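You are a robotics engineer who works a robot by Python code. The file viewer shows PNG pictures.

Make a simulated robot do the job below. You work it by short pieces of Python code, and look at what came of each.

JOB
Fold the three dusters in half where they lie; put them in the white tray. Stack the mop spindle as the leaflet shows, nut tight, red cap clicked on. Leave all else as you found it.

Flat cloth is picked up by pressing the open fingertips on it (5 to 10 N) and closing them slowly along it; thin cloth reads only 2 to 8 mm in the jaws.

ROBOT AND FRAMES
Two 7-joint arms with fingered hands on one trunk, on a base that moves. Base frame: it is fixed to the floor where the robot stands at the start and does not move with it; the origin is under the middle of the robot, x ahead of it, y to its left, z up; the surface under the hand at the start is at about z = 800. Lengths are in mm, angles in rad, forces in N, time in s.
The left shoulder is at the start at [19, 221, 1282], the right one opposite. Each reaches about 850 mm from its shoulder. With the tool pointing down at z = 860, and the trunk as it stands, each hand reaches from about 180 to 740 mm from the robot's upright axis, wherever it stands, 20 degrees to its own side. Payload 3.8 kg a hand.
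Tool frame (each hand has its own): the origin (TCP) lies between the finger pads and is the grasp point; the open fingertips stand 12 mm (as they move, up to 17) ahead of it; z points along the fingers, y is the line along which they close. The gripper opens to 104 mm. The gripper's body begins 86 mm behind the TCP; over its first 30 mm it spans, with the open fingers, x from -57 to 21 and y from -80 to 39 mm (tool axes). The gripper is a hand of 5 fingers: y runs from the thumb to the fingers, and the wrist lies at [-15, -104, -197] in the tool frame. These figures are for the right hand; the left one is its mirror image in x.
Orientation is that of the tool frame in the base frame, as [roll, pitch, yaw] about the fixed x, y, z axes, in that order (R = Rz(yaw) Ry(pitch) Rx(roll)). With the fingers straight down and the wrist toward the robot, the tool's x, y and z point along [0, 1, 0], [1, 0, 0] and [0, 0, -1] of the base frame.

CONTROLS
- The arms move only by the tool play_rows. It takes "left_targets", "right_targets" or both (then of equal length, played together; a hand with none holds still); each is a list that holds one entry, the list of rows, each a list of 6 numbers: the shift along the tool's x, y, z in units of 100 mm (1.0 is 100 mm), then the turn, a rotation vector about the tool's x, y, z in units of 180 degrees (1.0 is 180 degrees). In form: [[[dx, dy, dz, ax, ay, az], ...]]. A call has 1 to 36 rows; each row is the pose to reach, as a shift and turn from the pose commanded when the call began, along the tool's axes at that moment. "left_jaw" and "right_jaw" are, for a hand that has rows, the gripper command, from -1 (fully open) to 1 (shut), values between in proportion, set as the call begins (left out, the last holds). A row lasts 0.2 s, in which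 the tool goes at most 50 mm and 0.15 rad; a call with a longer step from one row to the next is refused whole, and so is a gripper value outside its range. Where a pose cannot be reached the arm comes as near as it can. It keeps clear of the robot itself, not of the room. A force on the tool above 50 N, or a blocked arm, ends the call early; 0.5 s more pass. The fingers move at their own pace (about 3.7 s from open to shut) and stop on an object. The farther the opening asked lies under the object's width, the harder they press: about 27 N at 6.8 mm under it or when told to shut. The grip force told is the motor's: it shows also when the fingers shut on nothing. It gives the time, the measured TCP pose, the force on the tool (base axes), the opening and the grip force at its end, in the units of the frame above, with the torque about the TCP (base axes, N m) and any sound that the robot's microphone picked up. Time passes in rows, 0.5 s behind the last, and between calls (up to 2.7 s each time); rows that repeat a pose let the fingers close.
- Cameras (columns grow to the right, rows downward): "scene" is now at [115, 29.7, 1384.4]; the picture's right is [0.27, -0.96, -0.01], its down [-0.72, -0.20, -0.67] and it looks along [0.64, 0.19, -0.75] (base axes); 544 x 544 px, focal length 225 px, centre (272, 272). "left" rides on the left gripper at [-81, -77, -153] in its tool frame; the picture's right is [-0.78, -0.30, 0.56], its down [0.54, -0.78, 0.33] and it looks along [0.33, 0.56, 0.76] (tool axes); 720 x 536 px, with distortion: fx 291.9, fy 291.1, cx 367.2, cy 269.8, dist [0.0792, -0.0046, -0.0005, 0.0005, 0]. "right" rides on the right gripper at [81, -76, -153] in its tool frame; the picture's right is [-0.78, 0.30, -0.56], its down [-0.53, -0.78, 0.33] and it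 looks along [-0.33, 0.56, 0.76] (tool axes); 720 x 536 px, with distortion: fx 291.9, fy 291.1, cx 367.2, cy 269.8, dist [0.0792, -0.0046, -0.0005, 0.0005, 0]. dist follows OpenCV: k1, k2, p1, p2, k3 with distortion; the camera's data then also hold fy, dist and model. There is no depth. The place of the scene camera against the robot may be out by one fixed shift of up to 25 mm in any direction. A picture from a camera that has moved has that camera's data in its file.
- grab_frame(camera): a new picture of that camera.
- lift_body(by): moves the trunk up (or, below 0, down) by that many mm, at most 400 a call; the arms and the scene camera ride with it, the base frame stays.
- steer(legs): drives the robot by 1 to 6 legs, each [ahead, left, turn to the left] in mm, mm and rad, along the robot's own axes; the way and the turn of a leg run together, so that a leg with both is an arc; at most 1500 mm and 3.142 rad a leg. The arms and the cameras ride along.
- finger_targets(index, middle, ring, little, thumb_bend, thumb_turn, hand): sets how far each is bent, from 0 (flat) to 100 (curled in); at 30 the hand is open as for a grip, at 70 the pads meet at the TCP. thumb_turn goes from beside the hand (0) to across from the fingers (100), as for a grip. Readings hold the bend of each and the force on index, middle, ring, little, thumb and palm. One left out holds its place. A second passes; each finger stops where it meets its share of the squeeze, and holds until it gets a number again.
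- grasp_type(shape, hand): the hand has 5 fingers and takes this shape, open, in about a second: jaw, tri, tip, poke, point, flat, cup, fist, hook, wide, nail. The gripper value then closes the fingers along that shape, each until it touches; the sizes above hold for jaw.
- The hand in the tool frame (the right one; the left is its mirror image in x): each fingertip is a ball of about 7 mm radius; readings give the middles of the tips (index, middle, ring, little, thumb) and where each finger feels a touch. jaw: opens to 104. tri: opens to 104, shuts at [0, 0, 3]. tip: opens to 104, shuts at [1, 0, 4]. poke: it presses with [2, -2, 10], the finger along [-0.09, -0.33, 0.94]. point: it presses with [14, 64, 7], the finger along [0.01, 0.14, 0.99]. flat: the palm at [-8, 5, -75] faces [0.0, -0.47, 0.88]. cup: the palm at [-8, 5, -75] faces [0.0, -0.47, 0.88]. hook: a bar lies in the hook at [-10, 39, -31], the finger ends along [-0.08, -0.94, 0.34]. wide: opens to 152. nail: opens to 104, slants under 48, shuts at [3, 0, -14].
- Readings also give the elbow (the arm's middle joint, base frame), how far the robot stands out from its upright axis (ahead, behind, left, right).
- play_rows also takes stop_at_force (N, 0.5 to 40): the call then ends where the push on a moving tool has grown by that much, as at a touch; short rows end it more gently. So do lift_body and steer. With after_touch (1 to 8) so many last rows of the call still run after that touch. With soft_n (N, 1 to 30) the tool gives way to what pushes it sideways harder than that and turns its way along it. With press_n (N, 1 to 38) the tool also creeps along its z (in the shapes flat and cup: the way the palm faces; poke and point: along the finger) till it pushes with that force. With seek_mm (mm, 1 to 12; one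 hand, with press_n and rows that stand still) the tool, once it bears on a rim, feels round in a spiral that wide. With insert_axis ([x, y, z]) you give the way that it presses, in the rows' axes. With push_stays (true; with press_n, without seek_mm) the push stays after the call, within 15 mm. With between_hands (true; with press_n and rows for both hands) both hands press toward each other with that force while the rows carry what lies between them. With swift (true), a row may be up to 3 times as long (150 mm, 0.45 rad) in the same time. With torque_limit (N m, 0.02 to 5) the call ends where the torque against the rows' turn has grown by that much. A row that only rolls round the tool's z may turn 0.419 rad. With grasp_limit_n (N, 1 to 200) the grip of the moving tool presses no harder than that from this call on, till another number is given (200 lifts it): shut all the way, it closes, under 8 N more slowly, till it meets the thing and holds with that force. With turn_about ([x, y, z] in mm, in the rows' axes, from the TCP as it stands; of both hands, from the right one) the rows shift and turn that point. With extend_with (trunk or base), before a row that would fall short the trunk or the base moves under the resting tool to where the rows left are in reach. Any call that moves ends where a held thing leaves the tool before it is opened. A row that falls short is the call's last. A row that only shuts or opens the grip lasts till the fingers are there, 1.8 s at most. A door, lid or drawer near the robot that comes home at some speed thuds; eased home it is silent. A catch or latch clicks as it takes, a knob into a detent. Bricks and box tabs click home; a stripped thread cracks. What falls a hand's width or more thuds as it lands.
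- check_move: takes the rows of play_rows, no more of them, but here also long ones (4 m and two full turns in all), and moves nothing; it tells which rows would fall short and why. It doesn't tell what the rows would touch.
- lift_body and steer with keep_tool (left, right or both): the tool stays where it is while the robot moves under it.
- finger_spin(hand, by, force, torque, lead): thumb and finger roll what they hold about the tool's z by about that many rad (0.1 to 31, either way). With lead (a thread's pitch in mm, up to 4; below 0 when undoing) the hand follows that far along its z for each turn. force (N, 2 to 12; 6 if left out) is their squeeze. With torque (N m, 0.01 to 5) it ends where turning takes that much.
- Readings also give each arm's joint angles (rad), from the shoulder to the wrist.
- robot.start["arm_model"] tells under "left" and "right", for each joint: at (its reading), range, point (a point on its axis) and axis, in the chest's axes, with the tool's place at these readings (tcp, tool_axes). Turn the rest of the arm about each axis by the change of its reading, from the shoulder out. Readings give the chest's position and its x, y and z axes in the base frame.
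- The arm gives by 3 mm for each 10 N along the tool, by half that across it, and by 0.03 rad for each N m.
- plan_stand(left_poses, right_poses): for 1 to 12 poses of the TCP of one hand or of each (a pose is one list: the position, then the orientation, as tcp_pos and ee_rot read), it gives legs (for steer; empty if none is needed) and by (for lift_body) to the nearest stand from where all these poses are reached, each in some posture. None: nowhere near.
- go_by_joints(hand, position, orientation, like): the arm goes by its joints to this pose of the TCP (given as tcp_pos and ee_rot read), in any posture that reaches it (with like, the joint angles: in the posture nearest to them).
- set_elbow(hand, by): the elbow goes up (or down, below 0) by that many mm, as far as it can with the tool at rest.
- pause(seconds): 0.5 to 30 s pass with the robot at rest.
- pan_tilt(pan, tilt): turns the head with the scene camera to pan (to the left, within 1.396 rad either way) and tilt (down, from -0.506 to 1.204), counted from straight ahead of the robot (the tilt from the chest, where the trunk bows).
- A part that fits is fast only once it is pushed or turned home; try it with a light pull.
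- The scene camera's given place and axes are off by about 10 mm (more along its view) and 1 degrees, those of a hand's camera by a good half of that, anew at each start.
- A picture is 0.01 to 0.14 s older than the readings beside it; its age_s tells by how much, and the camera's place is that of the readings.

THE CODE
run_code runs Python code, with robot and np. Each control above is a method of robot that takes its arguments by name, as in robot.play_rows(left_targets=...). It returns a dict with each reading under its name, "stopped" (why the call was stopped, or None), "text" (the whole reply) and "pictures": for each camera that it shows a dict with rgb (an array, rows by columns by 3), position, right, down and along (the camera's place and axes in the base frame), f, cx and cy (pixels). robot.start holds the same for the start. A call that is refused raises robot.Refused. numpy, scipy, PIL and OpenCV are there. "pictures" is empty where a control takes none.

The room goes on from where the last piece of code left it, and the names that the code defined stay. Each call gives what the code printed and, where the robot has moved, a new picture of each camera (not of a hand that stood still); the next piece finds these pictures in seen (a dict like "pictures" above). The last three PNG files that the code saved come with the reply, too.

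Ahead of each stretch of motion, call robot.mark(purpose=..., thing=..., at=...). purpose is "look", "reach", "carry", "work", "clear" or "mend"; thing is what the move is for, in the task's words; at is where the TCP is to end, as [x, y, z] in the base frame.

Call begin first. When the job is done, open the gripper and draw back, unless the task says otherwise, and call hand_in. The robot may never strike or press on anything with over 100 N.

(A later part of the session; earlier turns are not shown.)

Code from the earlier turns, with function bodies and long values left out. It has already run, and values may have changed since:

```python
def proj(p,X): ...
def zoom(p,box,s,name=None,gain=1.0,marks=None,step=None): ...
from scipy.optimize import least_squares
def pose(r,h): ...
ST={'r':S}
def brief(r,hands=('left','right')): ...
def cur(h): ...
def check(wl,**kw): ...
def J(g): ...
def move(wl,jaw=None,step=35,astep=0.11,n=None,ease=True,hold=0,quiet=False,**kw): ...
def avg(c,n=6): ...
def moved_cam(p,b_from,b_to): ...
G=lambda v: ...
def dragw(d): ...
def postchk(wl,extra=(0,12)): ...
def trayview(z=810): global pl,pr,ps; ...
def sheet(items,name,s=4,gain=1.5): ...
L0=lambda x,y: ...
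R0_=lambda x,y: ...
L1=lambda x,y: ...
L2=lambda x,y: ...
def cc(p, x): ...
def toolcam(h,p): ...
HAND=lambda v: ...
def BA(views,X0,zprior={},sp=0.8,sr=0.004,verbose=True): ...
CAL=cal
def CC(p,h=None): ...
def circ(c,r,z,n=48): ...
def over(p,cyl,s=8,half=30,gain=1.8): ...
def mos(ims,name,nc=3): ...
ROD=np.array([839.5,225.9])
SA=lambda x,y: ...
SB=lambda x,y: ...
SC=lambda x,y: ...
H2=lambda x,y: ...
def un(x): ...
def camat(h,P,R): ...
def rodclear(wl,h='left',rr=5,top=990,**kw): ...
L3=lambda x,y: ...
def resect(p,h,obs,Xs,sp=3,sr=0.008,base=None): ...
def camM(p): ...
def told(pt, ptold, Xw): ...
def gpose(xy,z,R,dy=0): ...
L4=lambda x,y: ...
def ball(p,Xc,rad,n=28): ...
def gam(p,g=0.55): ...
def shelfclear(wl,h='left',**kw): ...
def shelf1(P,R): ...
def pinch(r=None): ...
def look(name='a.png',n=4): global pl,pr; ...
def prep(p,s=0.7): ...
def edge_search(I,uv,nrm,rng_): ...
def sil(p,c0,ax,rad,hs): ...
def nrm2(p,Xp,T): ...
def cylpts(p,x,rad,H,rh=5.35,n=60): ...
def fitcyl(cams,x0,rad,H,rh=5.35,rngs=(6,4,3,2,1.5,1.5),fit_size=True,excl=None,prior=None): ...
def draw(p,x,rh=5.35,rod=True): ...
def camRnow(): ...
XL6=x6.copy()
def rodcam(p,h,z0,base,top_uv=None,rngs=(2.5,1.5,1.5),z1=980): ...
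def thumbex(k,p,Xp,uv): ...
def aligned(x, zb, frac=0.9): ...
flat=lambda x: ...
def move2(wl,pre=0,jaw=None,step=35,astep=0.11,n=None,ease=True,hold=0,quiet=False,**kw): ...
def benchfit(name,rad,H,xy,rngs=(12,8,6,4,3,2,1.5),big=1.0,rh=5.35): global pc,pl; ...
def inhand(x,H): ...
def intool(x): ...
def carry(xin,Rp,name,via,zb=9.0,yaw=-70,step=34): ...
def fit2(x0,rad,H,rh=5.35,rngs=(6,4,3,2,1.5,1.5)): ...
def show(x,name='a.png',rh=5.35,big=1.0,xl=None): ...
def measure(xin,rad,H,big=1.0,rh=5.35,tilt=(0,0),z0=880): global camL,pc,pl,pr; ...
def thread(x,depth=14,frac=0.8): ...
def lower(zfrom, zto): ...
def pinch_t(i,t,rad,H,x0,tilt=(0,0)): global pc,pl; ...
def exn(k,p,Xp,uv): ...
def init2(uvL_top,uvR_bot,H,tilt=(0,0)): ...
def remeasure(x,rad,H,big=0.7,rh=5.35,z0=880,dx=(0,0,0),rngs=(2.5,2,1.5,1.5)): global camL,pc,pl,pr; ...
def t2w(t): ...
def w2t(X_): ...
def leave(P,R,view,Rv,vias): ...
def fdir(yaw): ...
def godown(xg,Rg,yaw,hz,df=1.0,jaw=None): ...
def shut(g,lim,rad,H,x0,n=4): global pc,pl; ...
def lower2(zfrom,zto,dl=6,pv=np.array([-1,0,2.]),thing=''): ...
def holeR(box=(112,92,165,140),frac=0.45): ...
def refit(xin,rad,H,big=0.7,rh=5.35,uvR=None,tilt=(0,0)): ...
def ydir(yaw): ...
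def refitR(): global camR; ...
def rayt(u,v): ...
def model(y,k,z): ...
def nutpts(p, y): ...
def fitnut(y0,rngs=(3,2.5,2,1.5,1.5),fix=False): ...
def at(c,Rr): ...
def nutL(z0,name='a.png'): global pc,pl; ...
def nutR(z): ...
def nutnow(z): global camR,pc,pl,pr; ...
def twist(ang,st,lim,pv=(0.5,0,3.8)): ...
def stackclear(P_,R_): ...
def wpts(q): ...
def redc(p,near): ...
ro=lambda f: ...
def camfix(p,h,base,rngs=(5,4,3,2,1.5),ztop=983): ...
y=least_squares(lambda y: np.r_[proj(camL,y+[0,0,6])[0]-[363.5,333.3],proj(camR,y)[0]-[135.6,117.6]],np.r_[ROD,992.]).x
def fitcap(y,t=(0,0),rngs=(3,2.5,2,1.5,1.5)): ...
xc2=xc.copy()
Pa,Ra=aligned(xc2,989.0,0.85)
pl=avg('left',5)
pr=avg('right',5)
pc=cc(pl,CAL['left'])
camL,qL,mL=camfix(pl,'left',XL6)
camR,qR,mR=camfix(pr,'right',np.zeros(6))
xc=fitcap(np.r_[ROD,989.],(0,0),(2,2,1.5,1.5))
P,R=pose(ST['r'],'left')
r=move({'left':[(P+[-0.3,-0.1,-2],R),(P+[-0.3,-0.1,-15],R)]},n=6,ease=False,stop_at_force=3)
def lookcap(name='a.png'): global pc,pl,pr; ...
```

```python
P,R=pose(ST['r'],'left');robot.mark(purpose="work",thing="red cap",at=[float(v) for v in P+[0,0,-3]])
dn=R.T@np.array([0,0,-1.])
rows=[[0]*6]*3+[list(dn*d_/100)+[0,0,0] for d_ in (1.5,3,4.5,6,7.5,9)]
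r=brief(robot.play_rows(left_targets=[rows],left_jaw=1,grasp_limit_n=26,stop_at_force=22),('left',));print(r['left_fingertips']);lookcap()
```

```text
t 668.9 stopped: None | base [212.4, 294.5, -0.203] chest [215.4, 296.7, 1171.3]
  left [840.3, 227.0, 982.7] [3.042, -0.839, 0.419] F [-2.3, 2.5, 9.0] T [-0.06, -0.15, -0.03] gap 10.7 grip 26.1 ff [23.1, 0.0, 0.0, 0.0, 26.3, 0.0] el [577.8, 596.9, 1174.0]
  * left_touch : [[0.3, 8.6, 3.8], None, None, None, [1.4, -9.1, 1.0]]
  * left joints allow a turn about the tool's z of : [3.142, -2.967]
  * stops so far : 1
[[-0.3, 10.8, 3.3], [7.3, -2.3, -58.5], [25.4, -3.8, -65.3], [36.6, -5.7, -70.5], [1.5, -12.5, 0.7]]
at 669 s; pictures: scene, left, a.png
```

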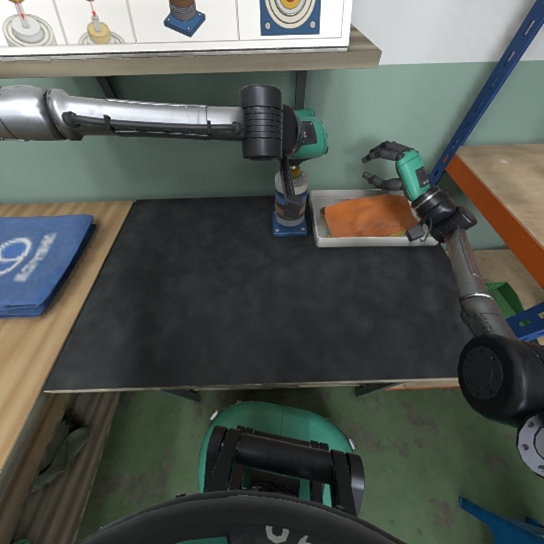

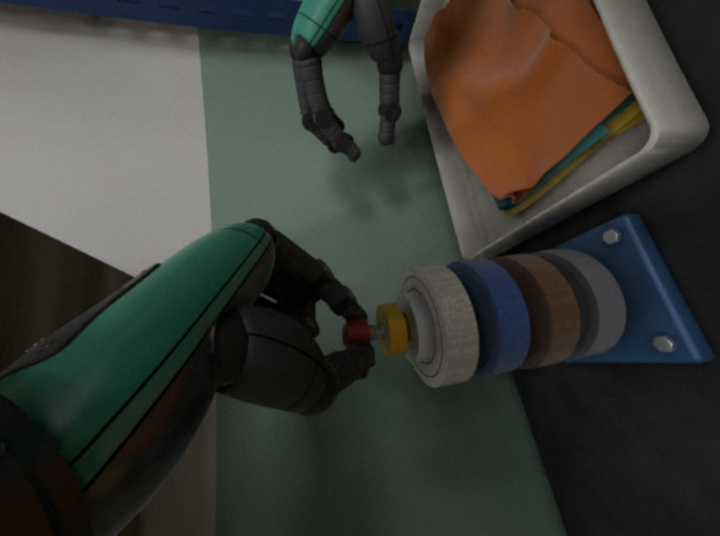

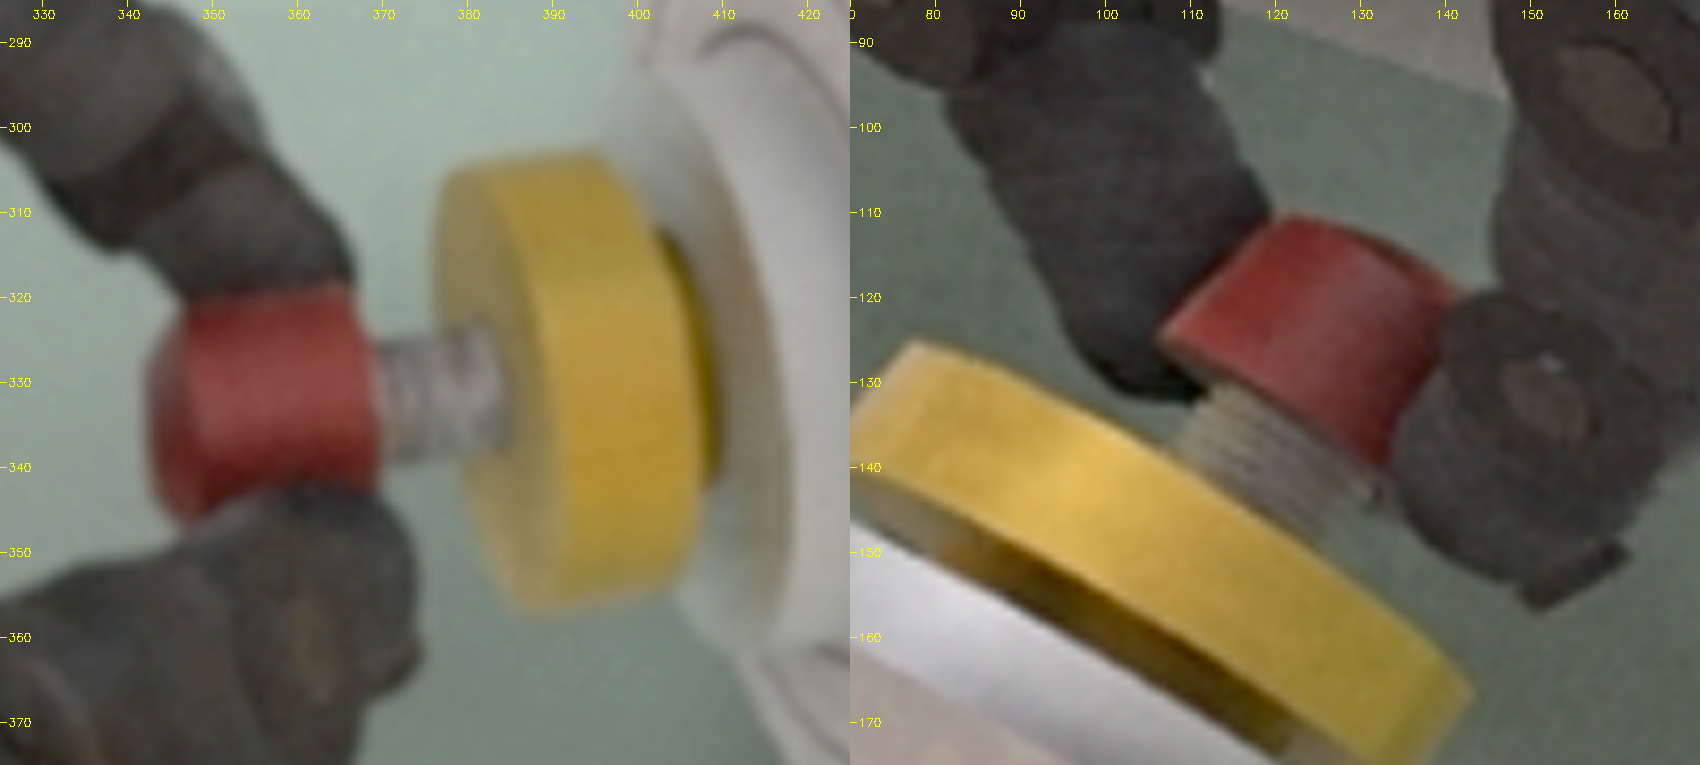

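```python
rows=[list(dn*d_/100)+[0,0,0] for d_ in (2,4,6,8)]
r=brief(robot.play_rows(left_targets=[rows],stop_at_force=16),('left',));print(r['left_fingertips']);lookcap()
```

```text
t 670.2 stopped: None | base [212.4, 294.5, -0.203] chest [214.4, 296.9, 1171.5]
  left [839.7, 227.5, 979.2] [3.034, -0.842, 0.428] F [-2.4, 3.0, 16.4] T [-0.06, -0.17, -0.01] gap 10.7 grip 26.3 ff [23.7, 0.0, 0.0, 0.0, 27.0, 0.1] el [578.0, 597.0, 1171.0]
  * left_touch : [[-0.2, 7.8, 4.1], None, None, None, [2.1, -9.2, 1.9]]
  * left joints allow a turn about the tool's z of : [3.142, -2.967]
  * heard : snap
  * stops so far : 1
[[-0.3, 10.8, 3.3], [7.3, -2.3, -58.5], [25.4, -3.8, -65.3], [36.6, -5.7, -70.5], [2.8, -12.9, 1.0]]
at 670 s; pictures: scene, left, a.png
```

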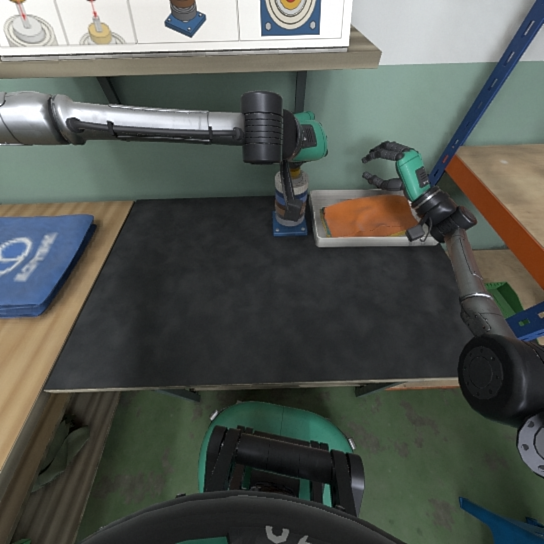

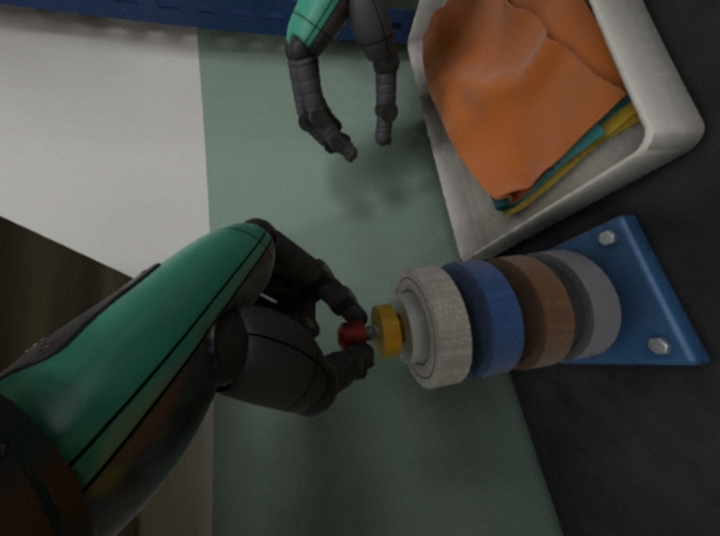

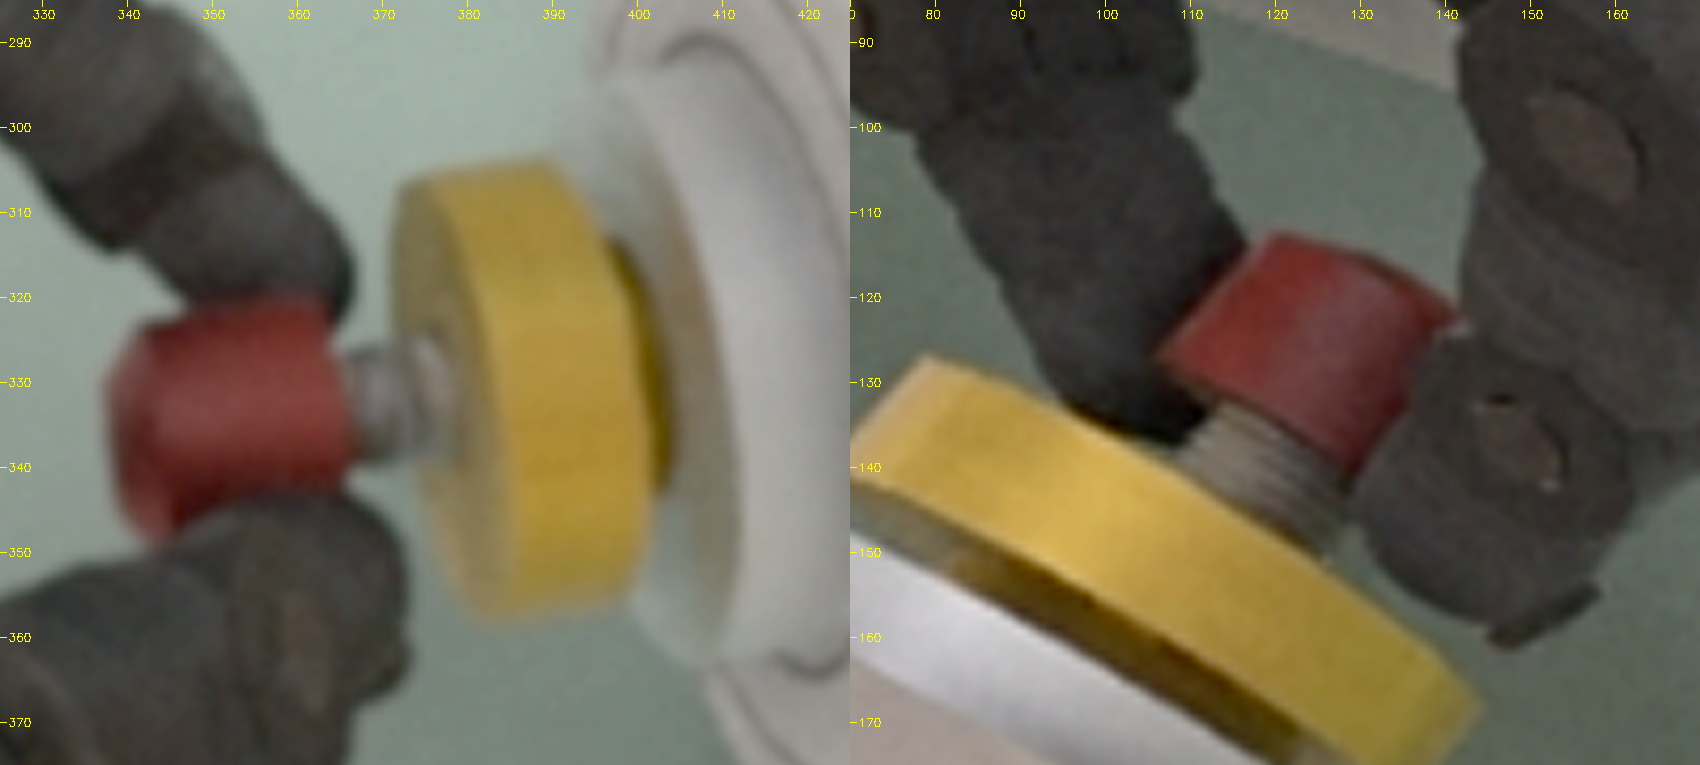

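```python
rows=[list(-dn*d_/100)+[0,0,0] for d_ in (5,10,14)]
r=robot.play_rows(left_targets=[rows]);brief(r,('left',))
fz=r['left_wrist_force'][2]+1.0;d_=float(np.clip((fz+2.8)/1.15,1,7));print('more',d_)
r=brief(robot.play_rows(left_targets=[[list(-dn*d_*k/100)+[0,0,0] for k in (0.5,1,1,1)]]),('left',));lookcap()
```

```text
t 671.2 stopped: None | base [212.4, 294.4, -0.203] chest [216.7, 296.4, 1171.2]
  left [840.9, 227.5, 982.9] [3.054, -0.832, 0.412] F [-2.0, 1.5, 1.1] T [-0.01, -0.11, -0.1] gap 10.7 grip 26.3 ff [23.8, 0.0, 0.1, 0.0, 25.1, 0.1] el [578.1, 598.1, 1174.1]
  * left_touch : [[-0.7, 6.2, 3.9], None, None, None, [-1.2, -9.2, 1.6]]
  * left joints allow a turn about the tool's z of : [3.142, -2.967]
  * stops so far : 1
more 4.260869565217392
t 672.0 stopped: None | base [212.4, 294.4, -0.203] chest [217.3, 296.2, 1171.3]
  left [841.5, 227.7, 984.7] [3.059, -0.829, 0.408] F [-1.9, 0.4, -6.6] T [0.05, -0.07, -0.08] gap 10.7 grip 26.5 ff [23.6, 0.0, 0.1, 0.0, 23.5, 0.0] el [578.0, 598.1, 1175.1]
  * left_mean force : [-1.78, 0.52, -5.79]
  * left_touch : [[-1.0, 6.8, 2.4], None, None, None, [-3.4, -8.9, 2.2]]
  * right_mean force : [-1.52, 0.25, 1.78]
  * left joints allow a turn about the tool's z of : [3.142, -2.967]
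  * stops so far : 1
at 672 s; pictures: scene, left, a.png
```

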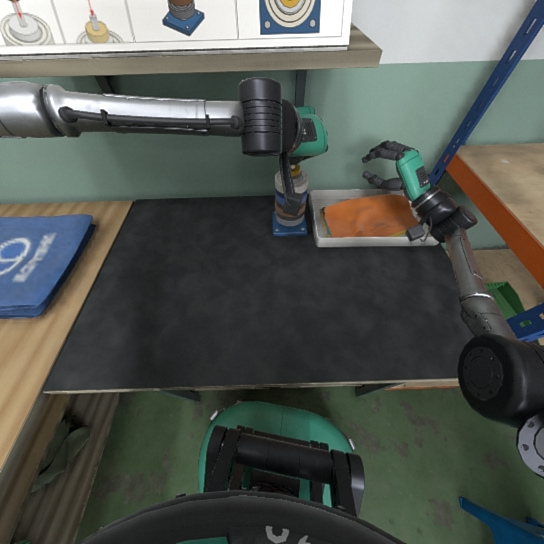

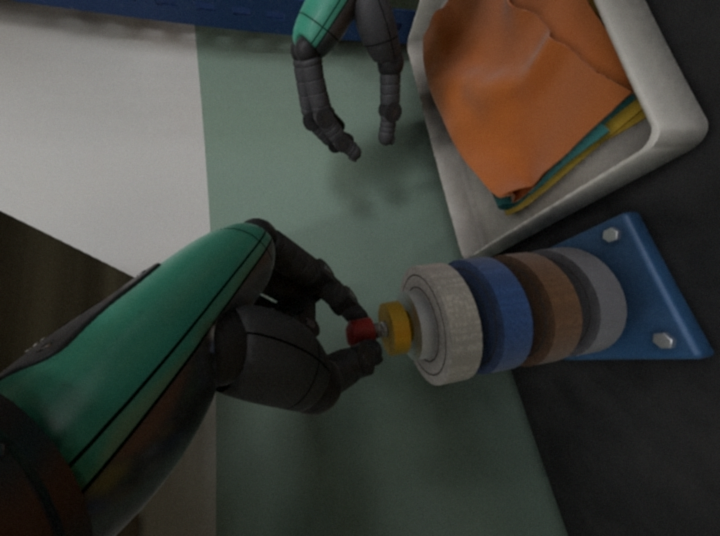

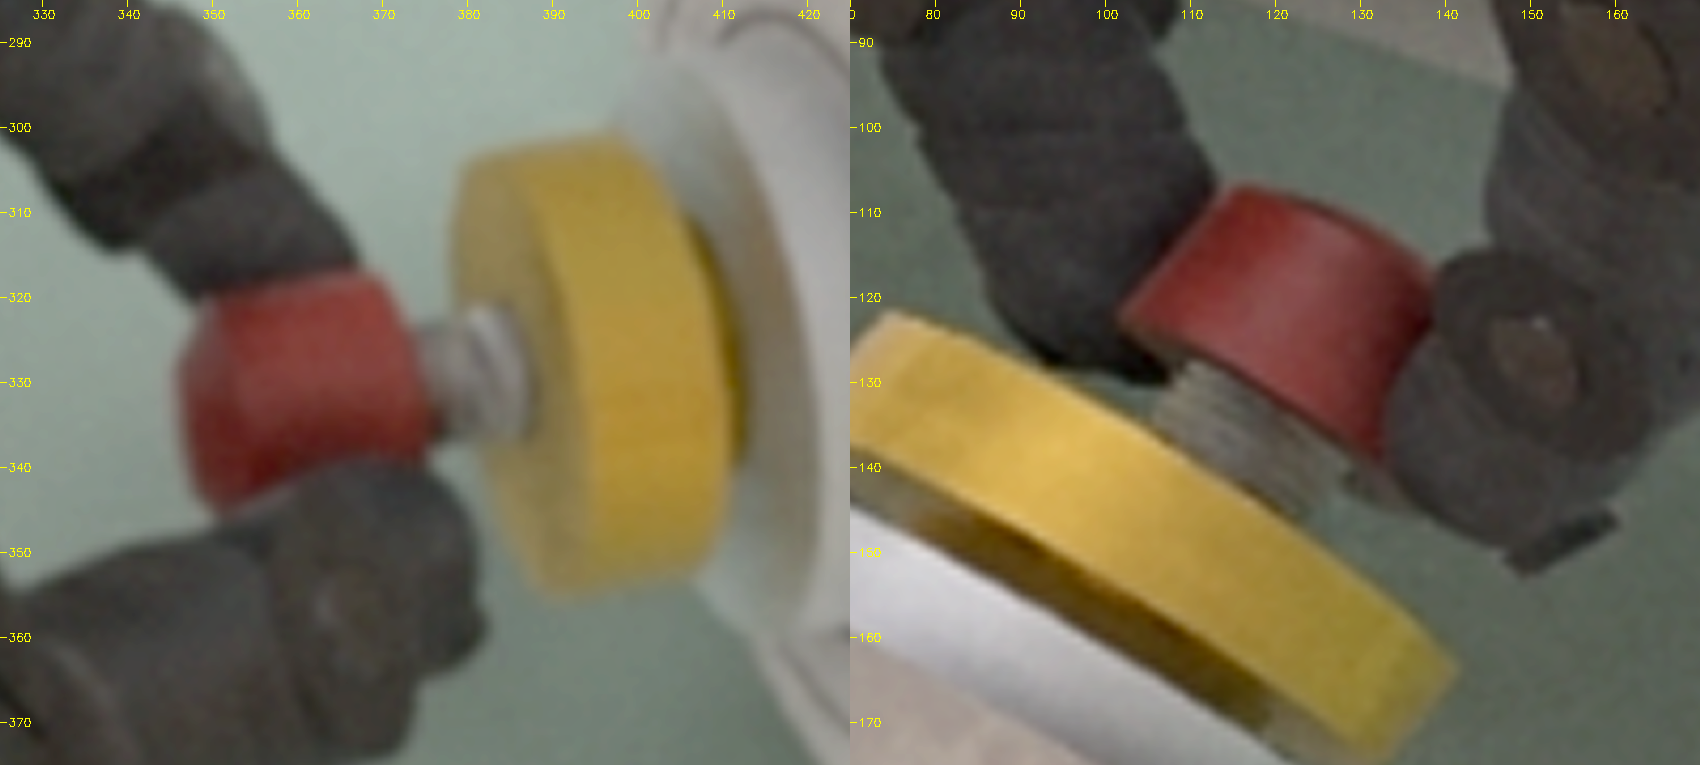

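```python
robot.mark(purpose="clear",thing="red cap",at=[700.,330.,1000.])
r=brief(robot.play_rows(left_targets=[[list(dn*3/100)+[0,0,0]]*3],left_jaw=J(45)),('left',));lookcap()
P,R=pose(r,'left');Pr,Rr=pose(r,'right')
w={'left':[(P+[-30,-6,2],R),(P+[-85,15,6],R),(P+[-150,85,10],R)],'right':[(Pr+[-35,0,4],Rr),(Pr+[-90,-2,18],Rr),(Pr+[-150,-5,36],Rr)]}
check(w,step=25);print(shelfclear(w,step=25));postchk(w,step=25) if False else None
```

```text
t 673.1 stopped: None | base [212.4, 294.5, -0.203] chest [216.9, 296.3, 1171.4]
  left [842.0, 227.5, 984.4] [3.051, -0.832, 0.415] F [-0.5, 0.4, -1.2] T [-0.06, -0.17, -0.05] gap 37.4 grip 0.0 ff [0.0, 0.0, 0.0, 0.0, 0.0, 0.0] el [578.0, 597.9, 1173.9]
  * left_mean force : [-1.08, 0.45, -1.63]
  * right_mean force : [-1.54, 0.35, 1.93]
  * left joints allow a turn about the tool's z of : [3.142, -2.967]
  * stops so far : 1
10 rows; every row is in reach
left fingertips at the last pose, as now bent (base frame): [[704.0, 286.0, 993.0], [660.0, 307.0, 1035.0], [663.0, 313.0, 1052.0], [666.0, 315.0, 1065.0], [683.0, 341.0, 990.0]]
right fingertips at the last pose, as now bent (base frame): [[740.0, 43.0, 983.0], [750.0, 29.0, 982.0], [756.0, 14.0, 982.0], [758.0, -6.0, 988.0], [732.0, 32.0, 950.0]]
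  left maxerr 0.0 q [ 1.77  1.02 -1.79  2.46  0.43 -1.16  0.46] elbow [ 520.  699. 1175.] post 469
  right maxerr 0.0 q [ 0.23  0.21  0.13  1.68  1.97 -0.89 -1.44] elbow [256.  -4. 887.] post 84
32.12873058203624
at 673 s; pictures: scene, left, a.png
```

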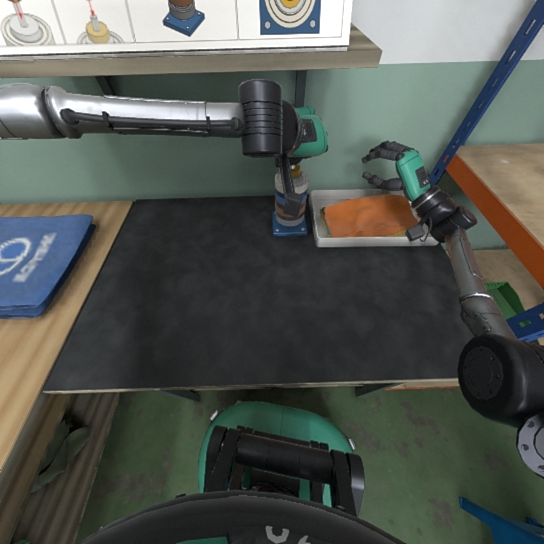

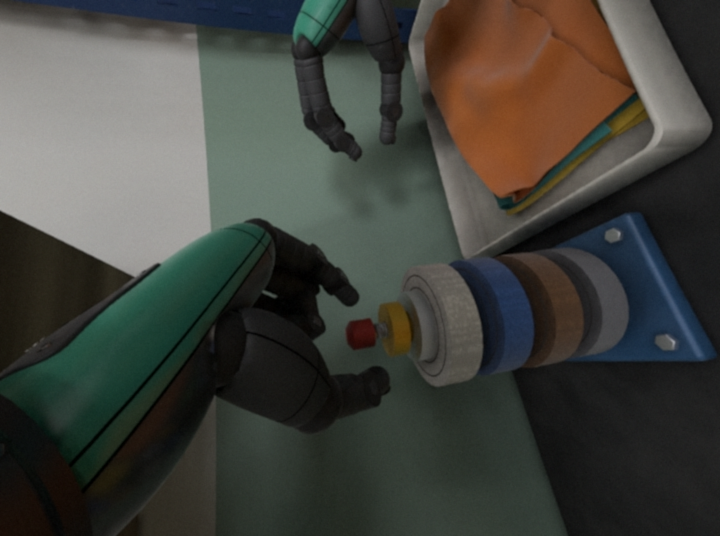

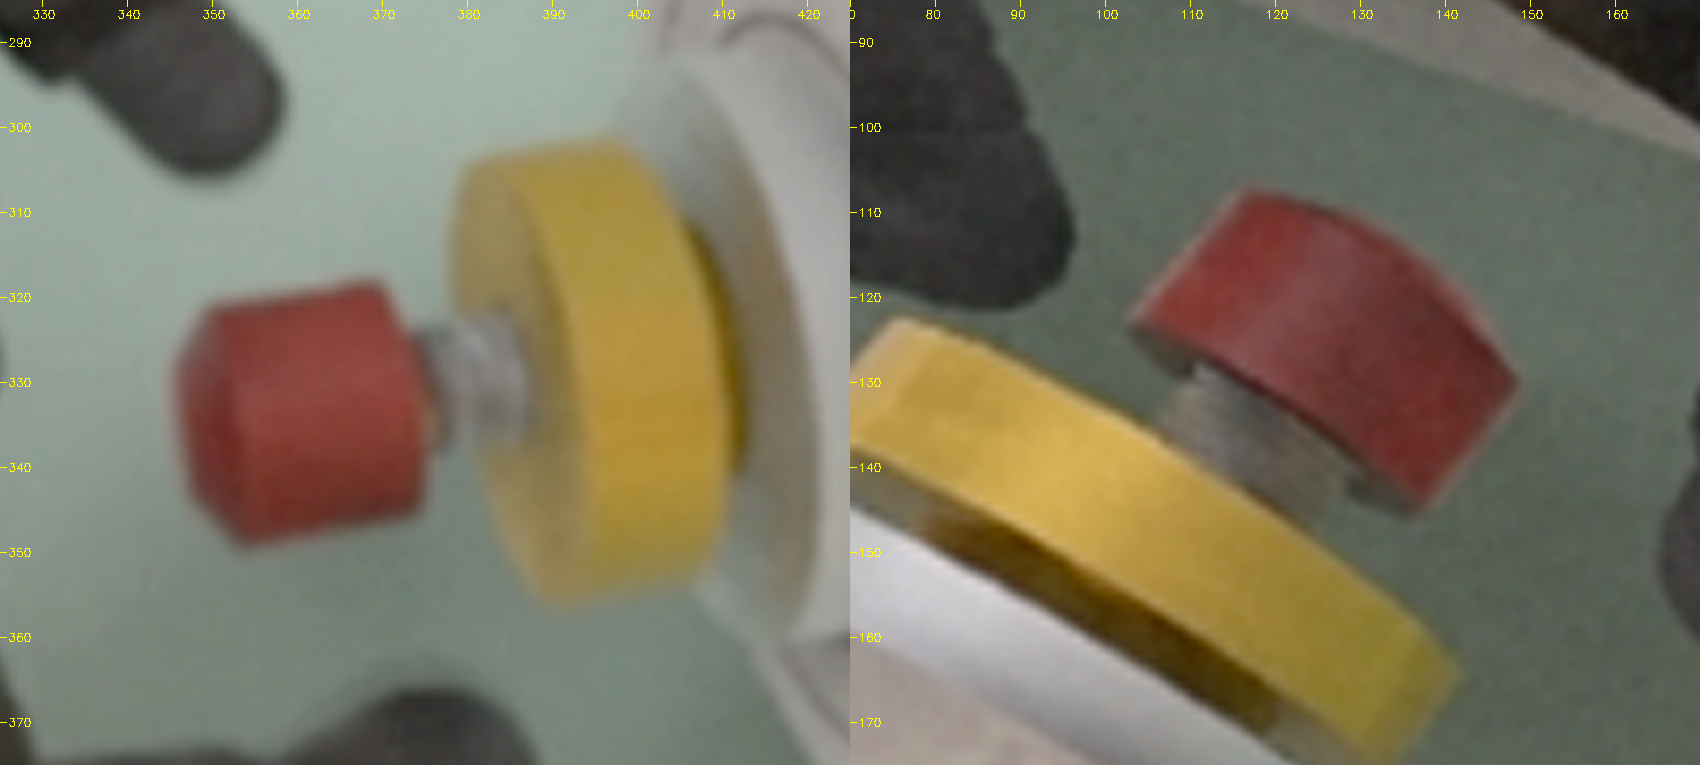

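```python
w['right']=[(Pr+[-35,4,6],Rr),(Pr+[-90,12,24],Rr),(Pr+[-150,22,48],Rr)]
postchk(w);check(w,step=25)
```

```text
[850.  42. 938.] err 0.0 elbow [389.  54. 934.] post [144, 136] [ 0.68 -0.1   0.41  1.08  1.61 -1.14 -1.64]
   [795.  50. 956.] err 0.0 elbow [330.  54. 899.] post [124, 120] [ 0.44 -0.05  0.27  1.43  1.69 -1.06 -1.48]
   [735.  60. 980.] err 0.0 elbow [268.  47. 880.] post [110, 110] [ 0.23  0.02  0.2   1.75  1.74 -0.97 -1.34]
10 rows; every row is in reach
left fingertips at the last pose, as now bent (base frame): [[704.0, 286.0, 993.0], [660.0, 307.0, 1035.0], [663.0, 313.0, 1052.0], [666.0, 315.0, 1065.0], [683.0, 341.0, 990.0]]
right fingertips at the last pose, as now bent (base frame): [[740.0, 70.0, 995.0], [750.0, 56.0, 994.0], [756.0, 41.0, 994.0], [758.0, 21.0, 1000.0], [732.0, 59.0, 962.0]]
  left maxerr 0.0 q [ 1.77  1.02 -1.79  2.46  0.43 -1.16  0.46] elbow [ 520.  699. 1175.] post 469
  right maxerr 0.0 q [ 0.21  0.2   0.08  1.75  1.92 -0.82 -1.39] elbow [252.   3. 884.] post 110
at 673 s; pictures: scene
```

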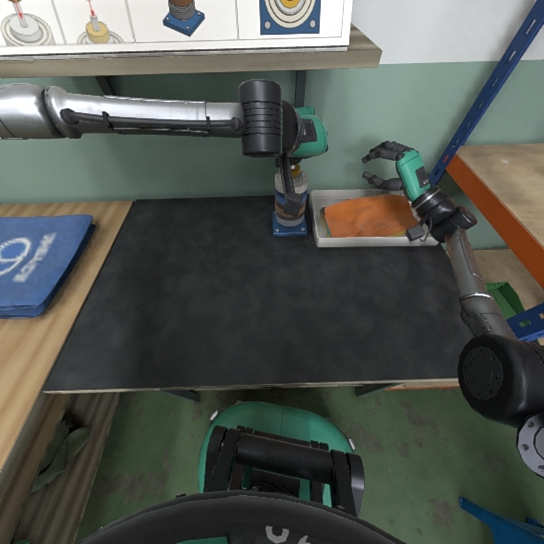

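```python
w['left']=[(P+[-30,-8,2],R),(P+[-85,15,6],R),(P+[-150,110,10],R)]
robot.mark(purpose="clear",thing="mop spindle",at=[float(v) for v in w['left'][-1][0]])
r=move(w,step=24,jaw=104)
ps=avg('scene',5);pl=avg('left',3);pr=avg('right',3)
zoom(gam(ps,0.8),(230,130,460,270),6,'a.png',1.1)
```

```text
t 675.9 stopped: None | base [212.4, 294.5, -0.203] chest [217.0, 296.5, 1170.4]
  left [690.9, 337.2, 994.3] [3.053, -0.831, 0.411] F [-0.5, 0.9, -0.9] T [-0.1, -0.14, -0.09] gap 98.2 grip 0.0 ff [0.0, 0.1, 0.1, 0.0, 0.0, 0.0] el [497.0, 723.0, 1174.0]
  right [735.3, 60.2, 980.3] [1.917, -0.068, 2.201] F [-1.4, 0.4, 1.4] T [-0.1, 0.22, -0.14] gap 95.5 grip 0.0 ff [0.0, 0.0, 0.1, 0.0, 0.0, 0.0] el [246.0, -21.1, 889.9]
  * left joints allow a turn about the tool's z of : [4.189, 0.0]
  * right joints allow a turn about the tool's z of : [0.524, -2.618]
  * stops so far : 1
at 677 s; pictures: scene, right, left, a.png
```

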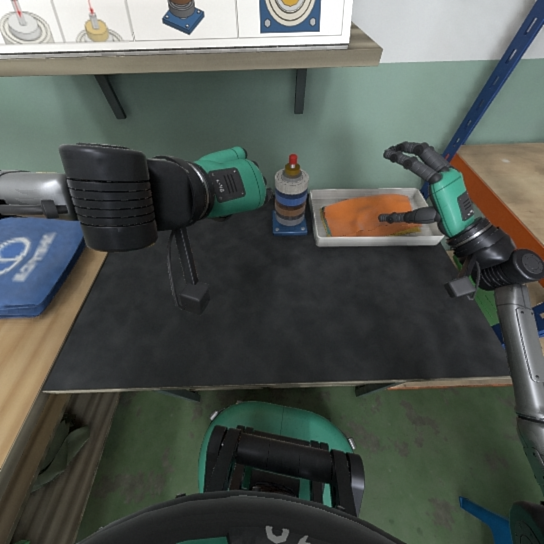

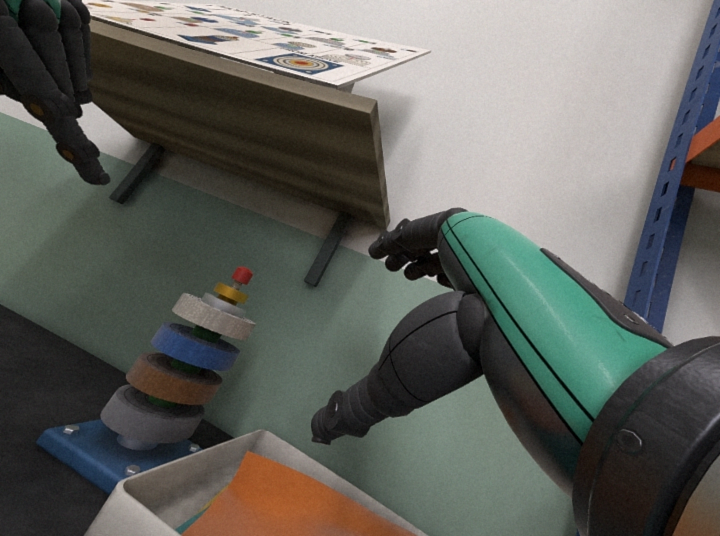

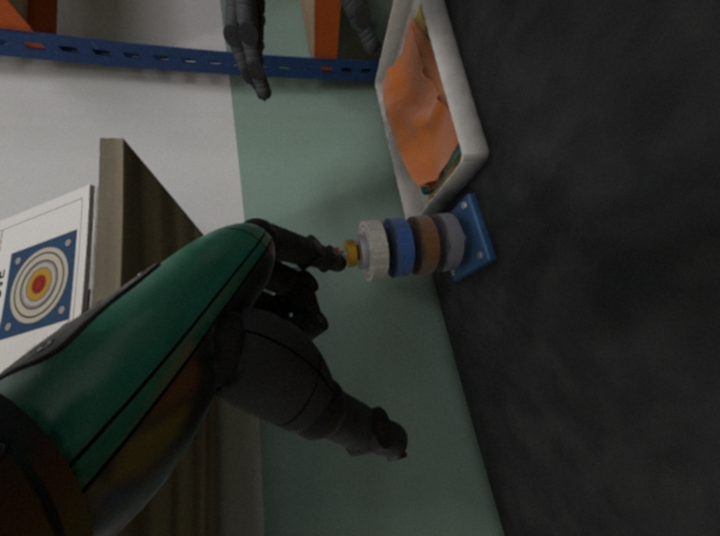

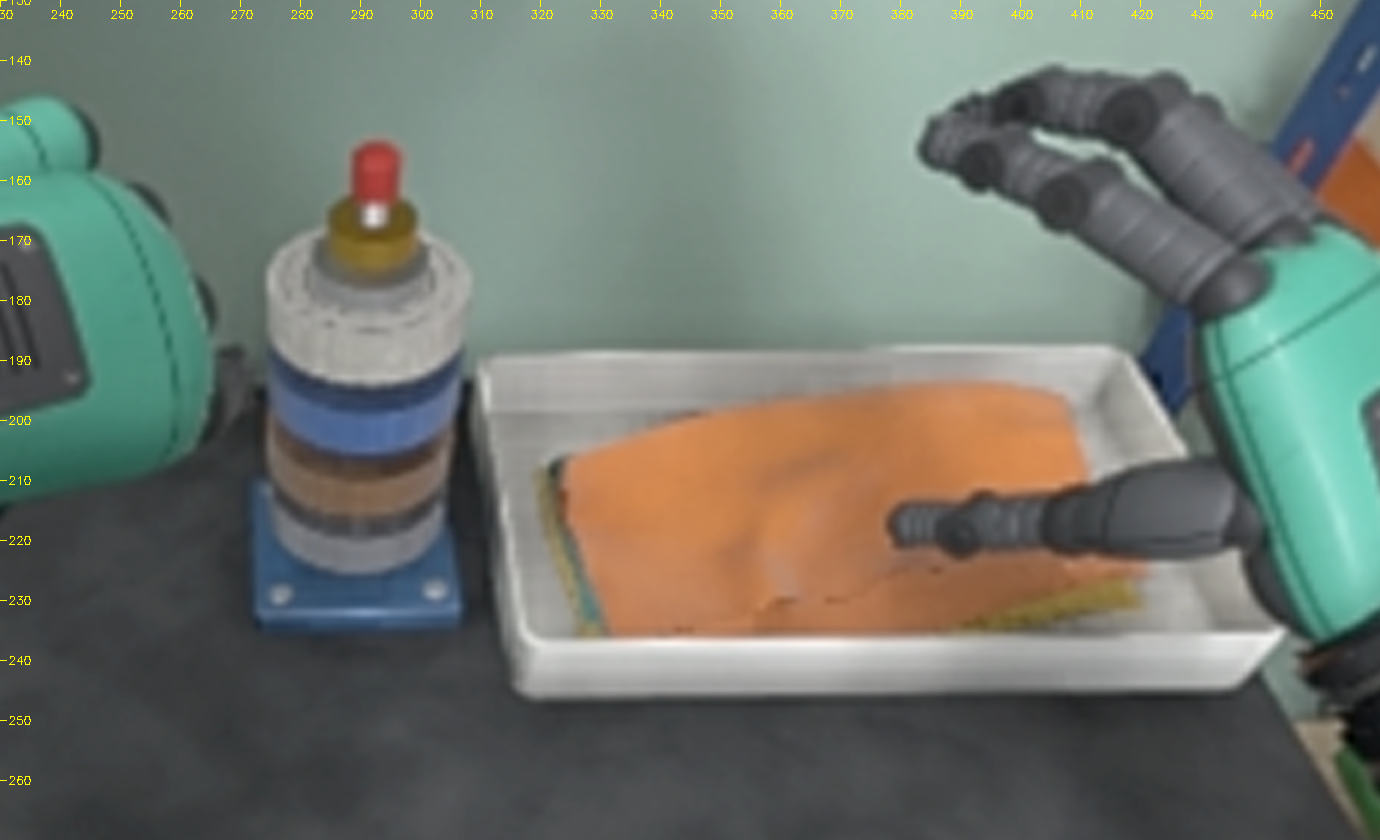

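Request:
hand_in()

```text
Handed in.
```

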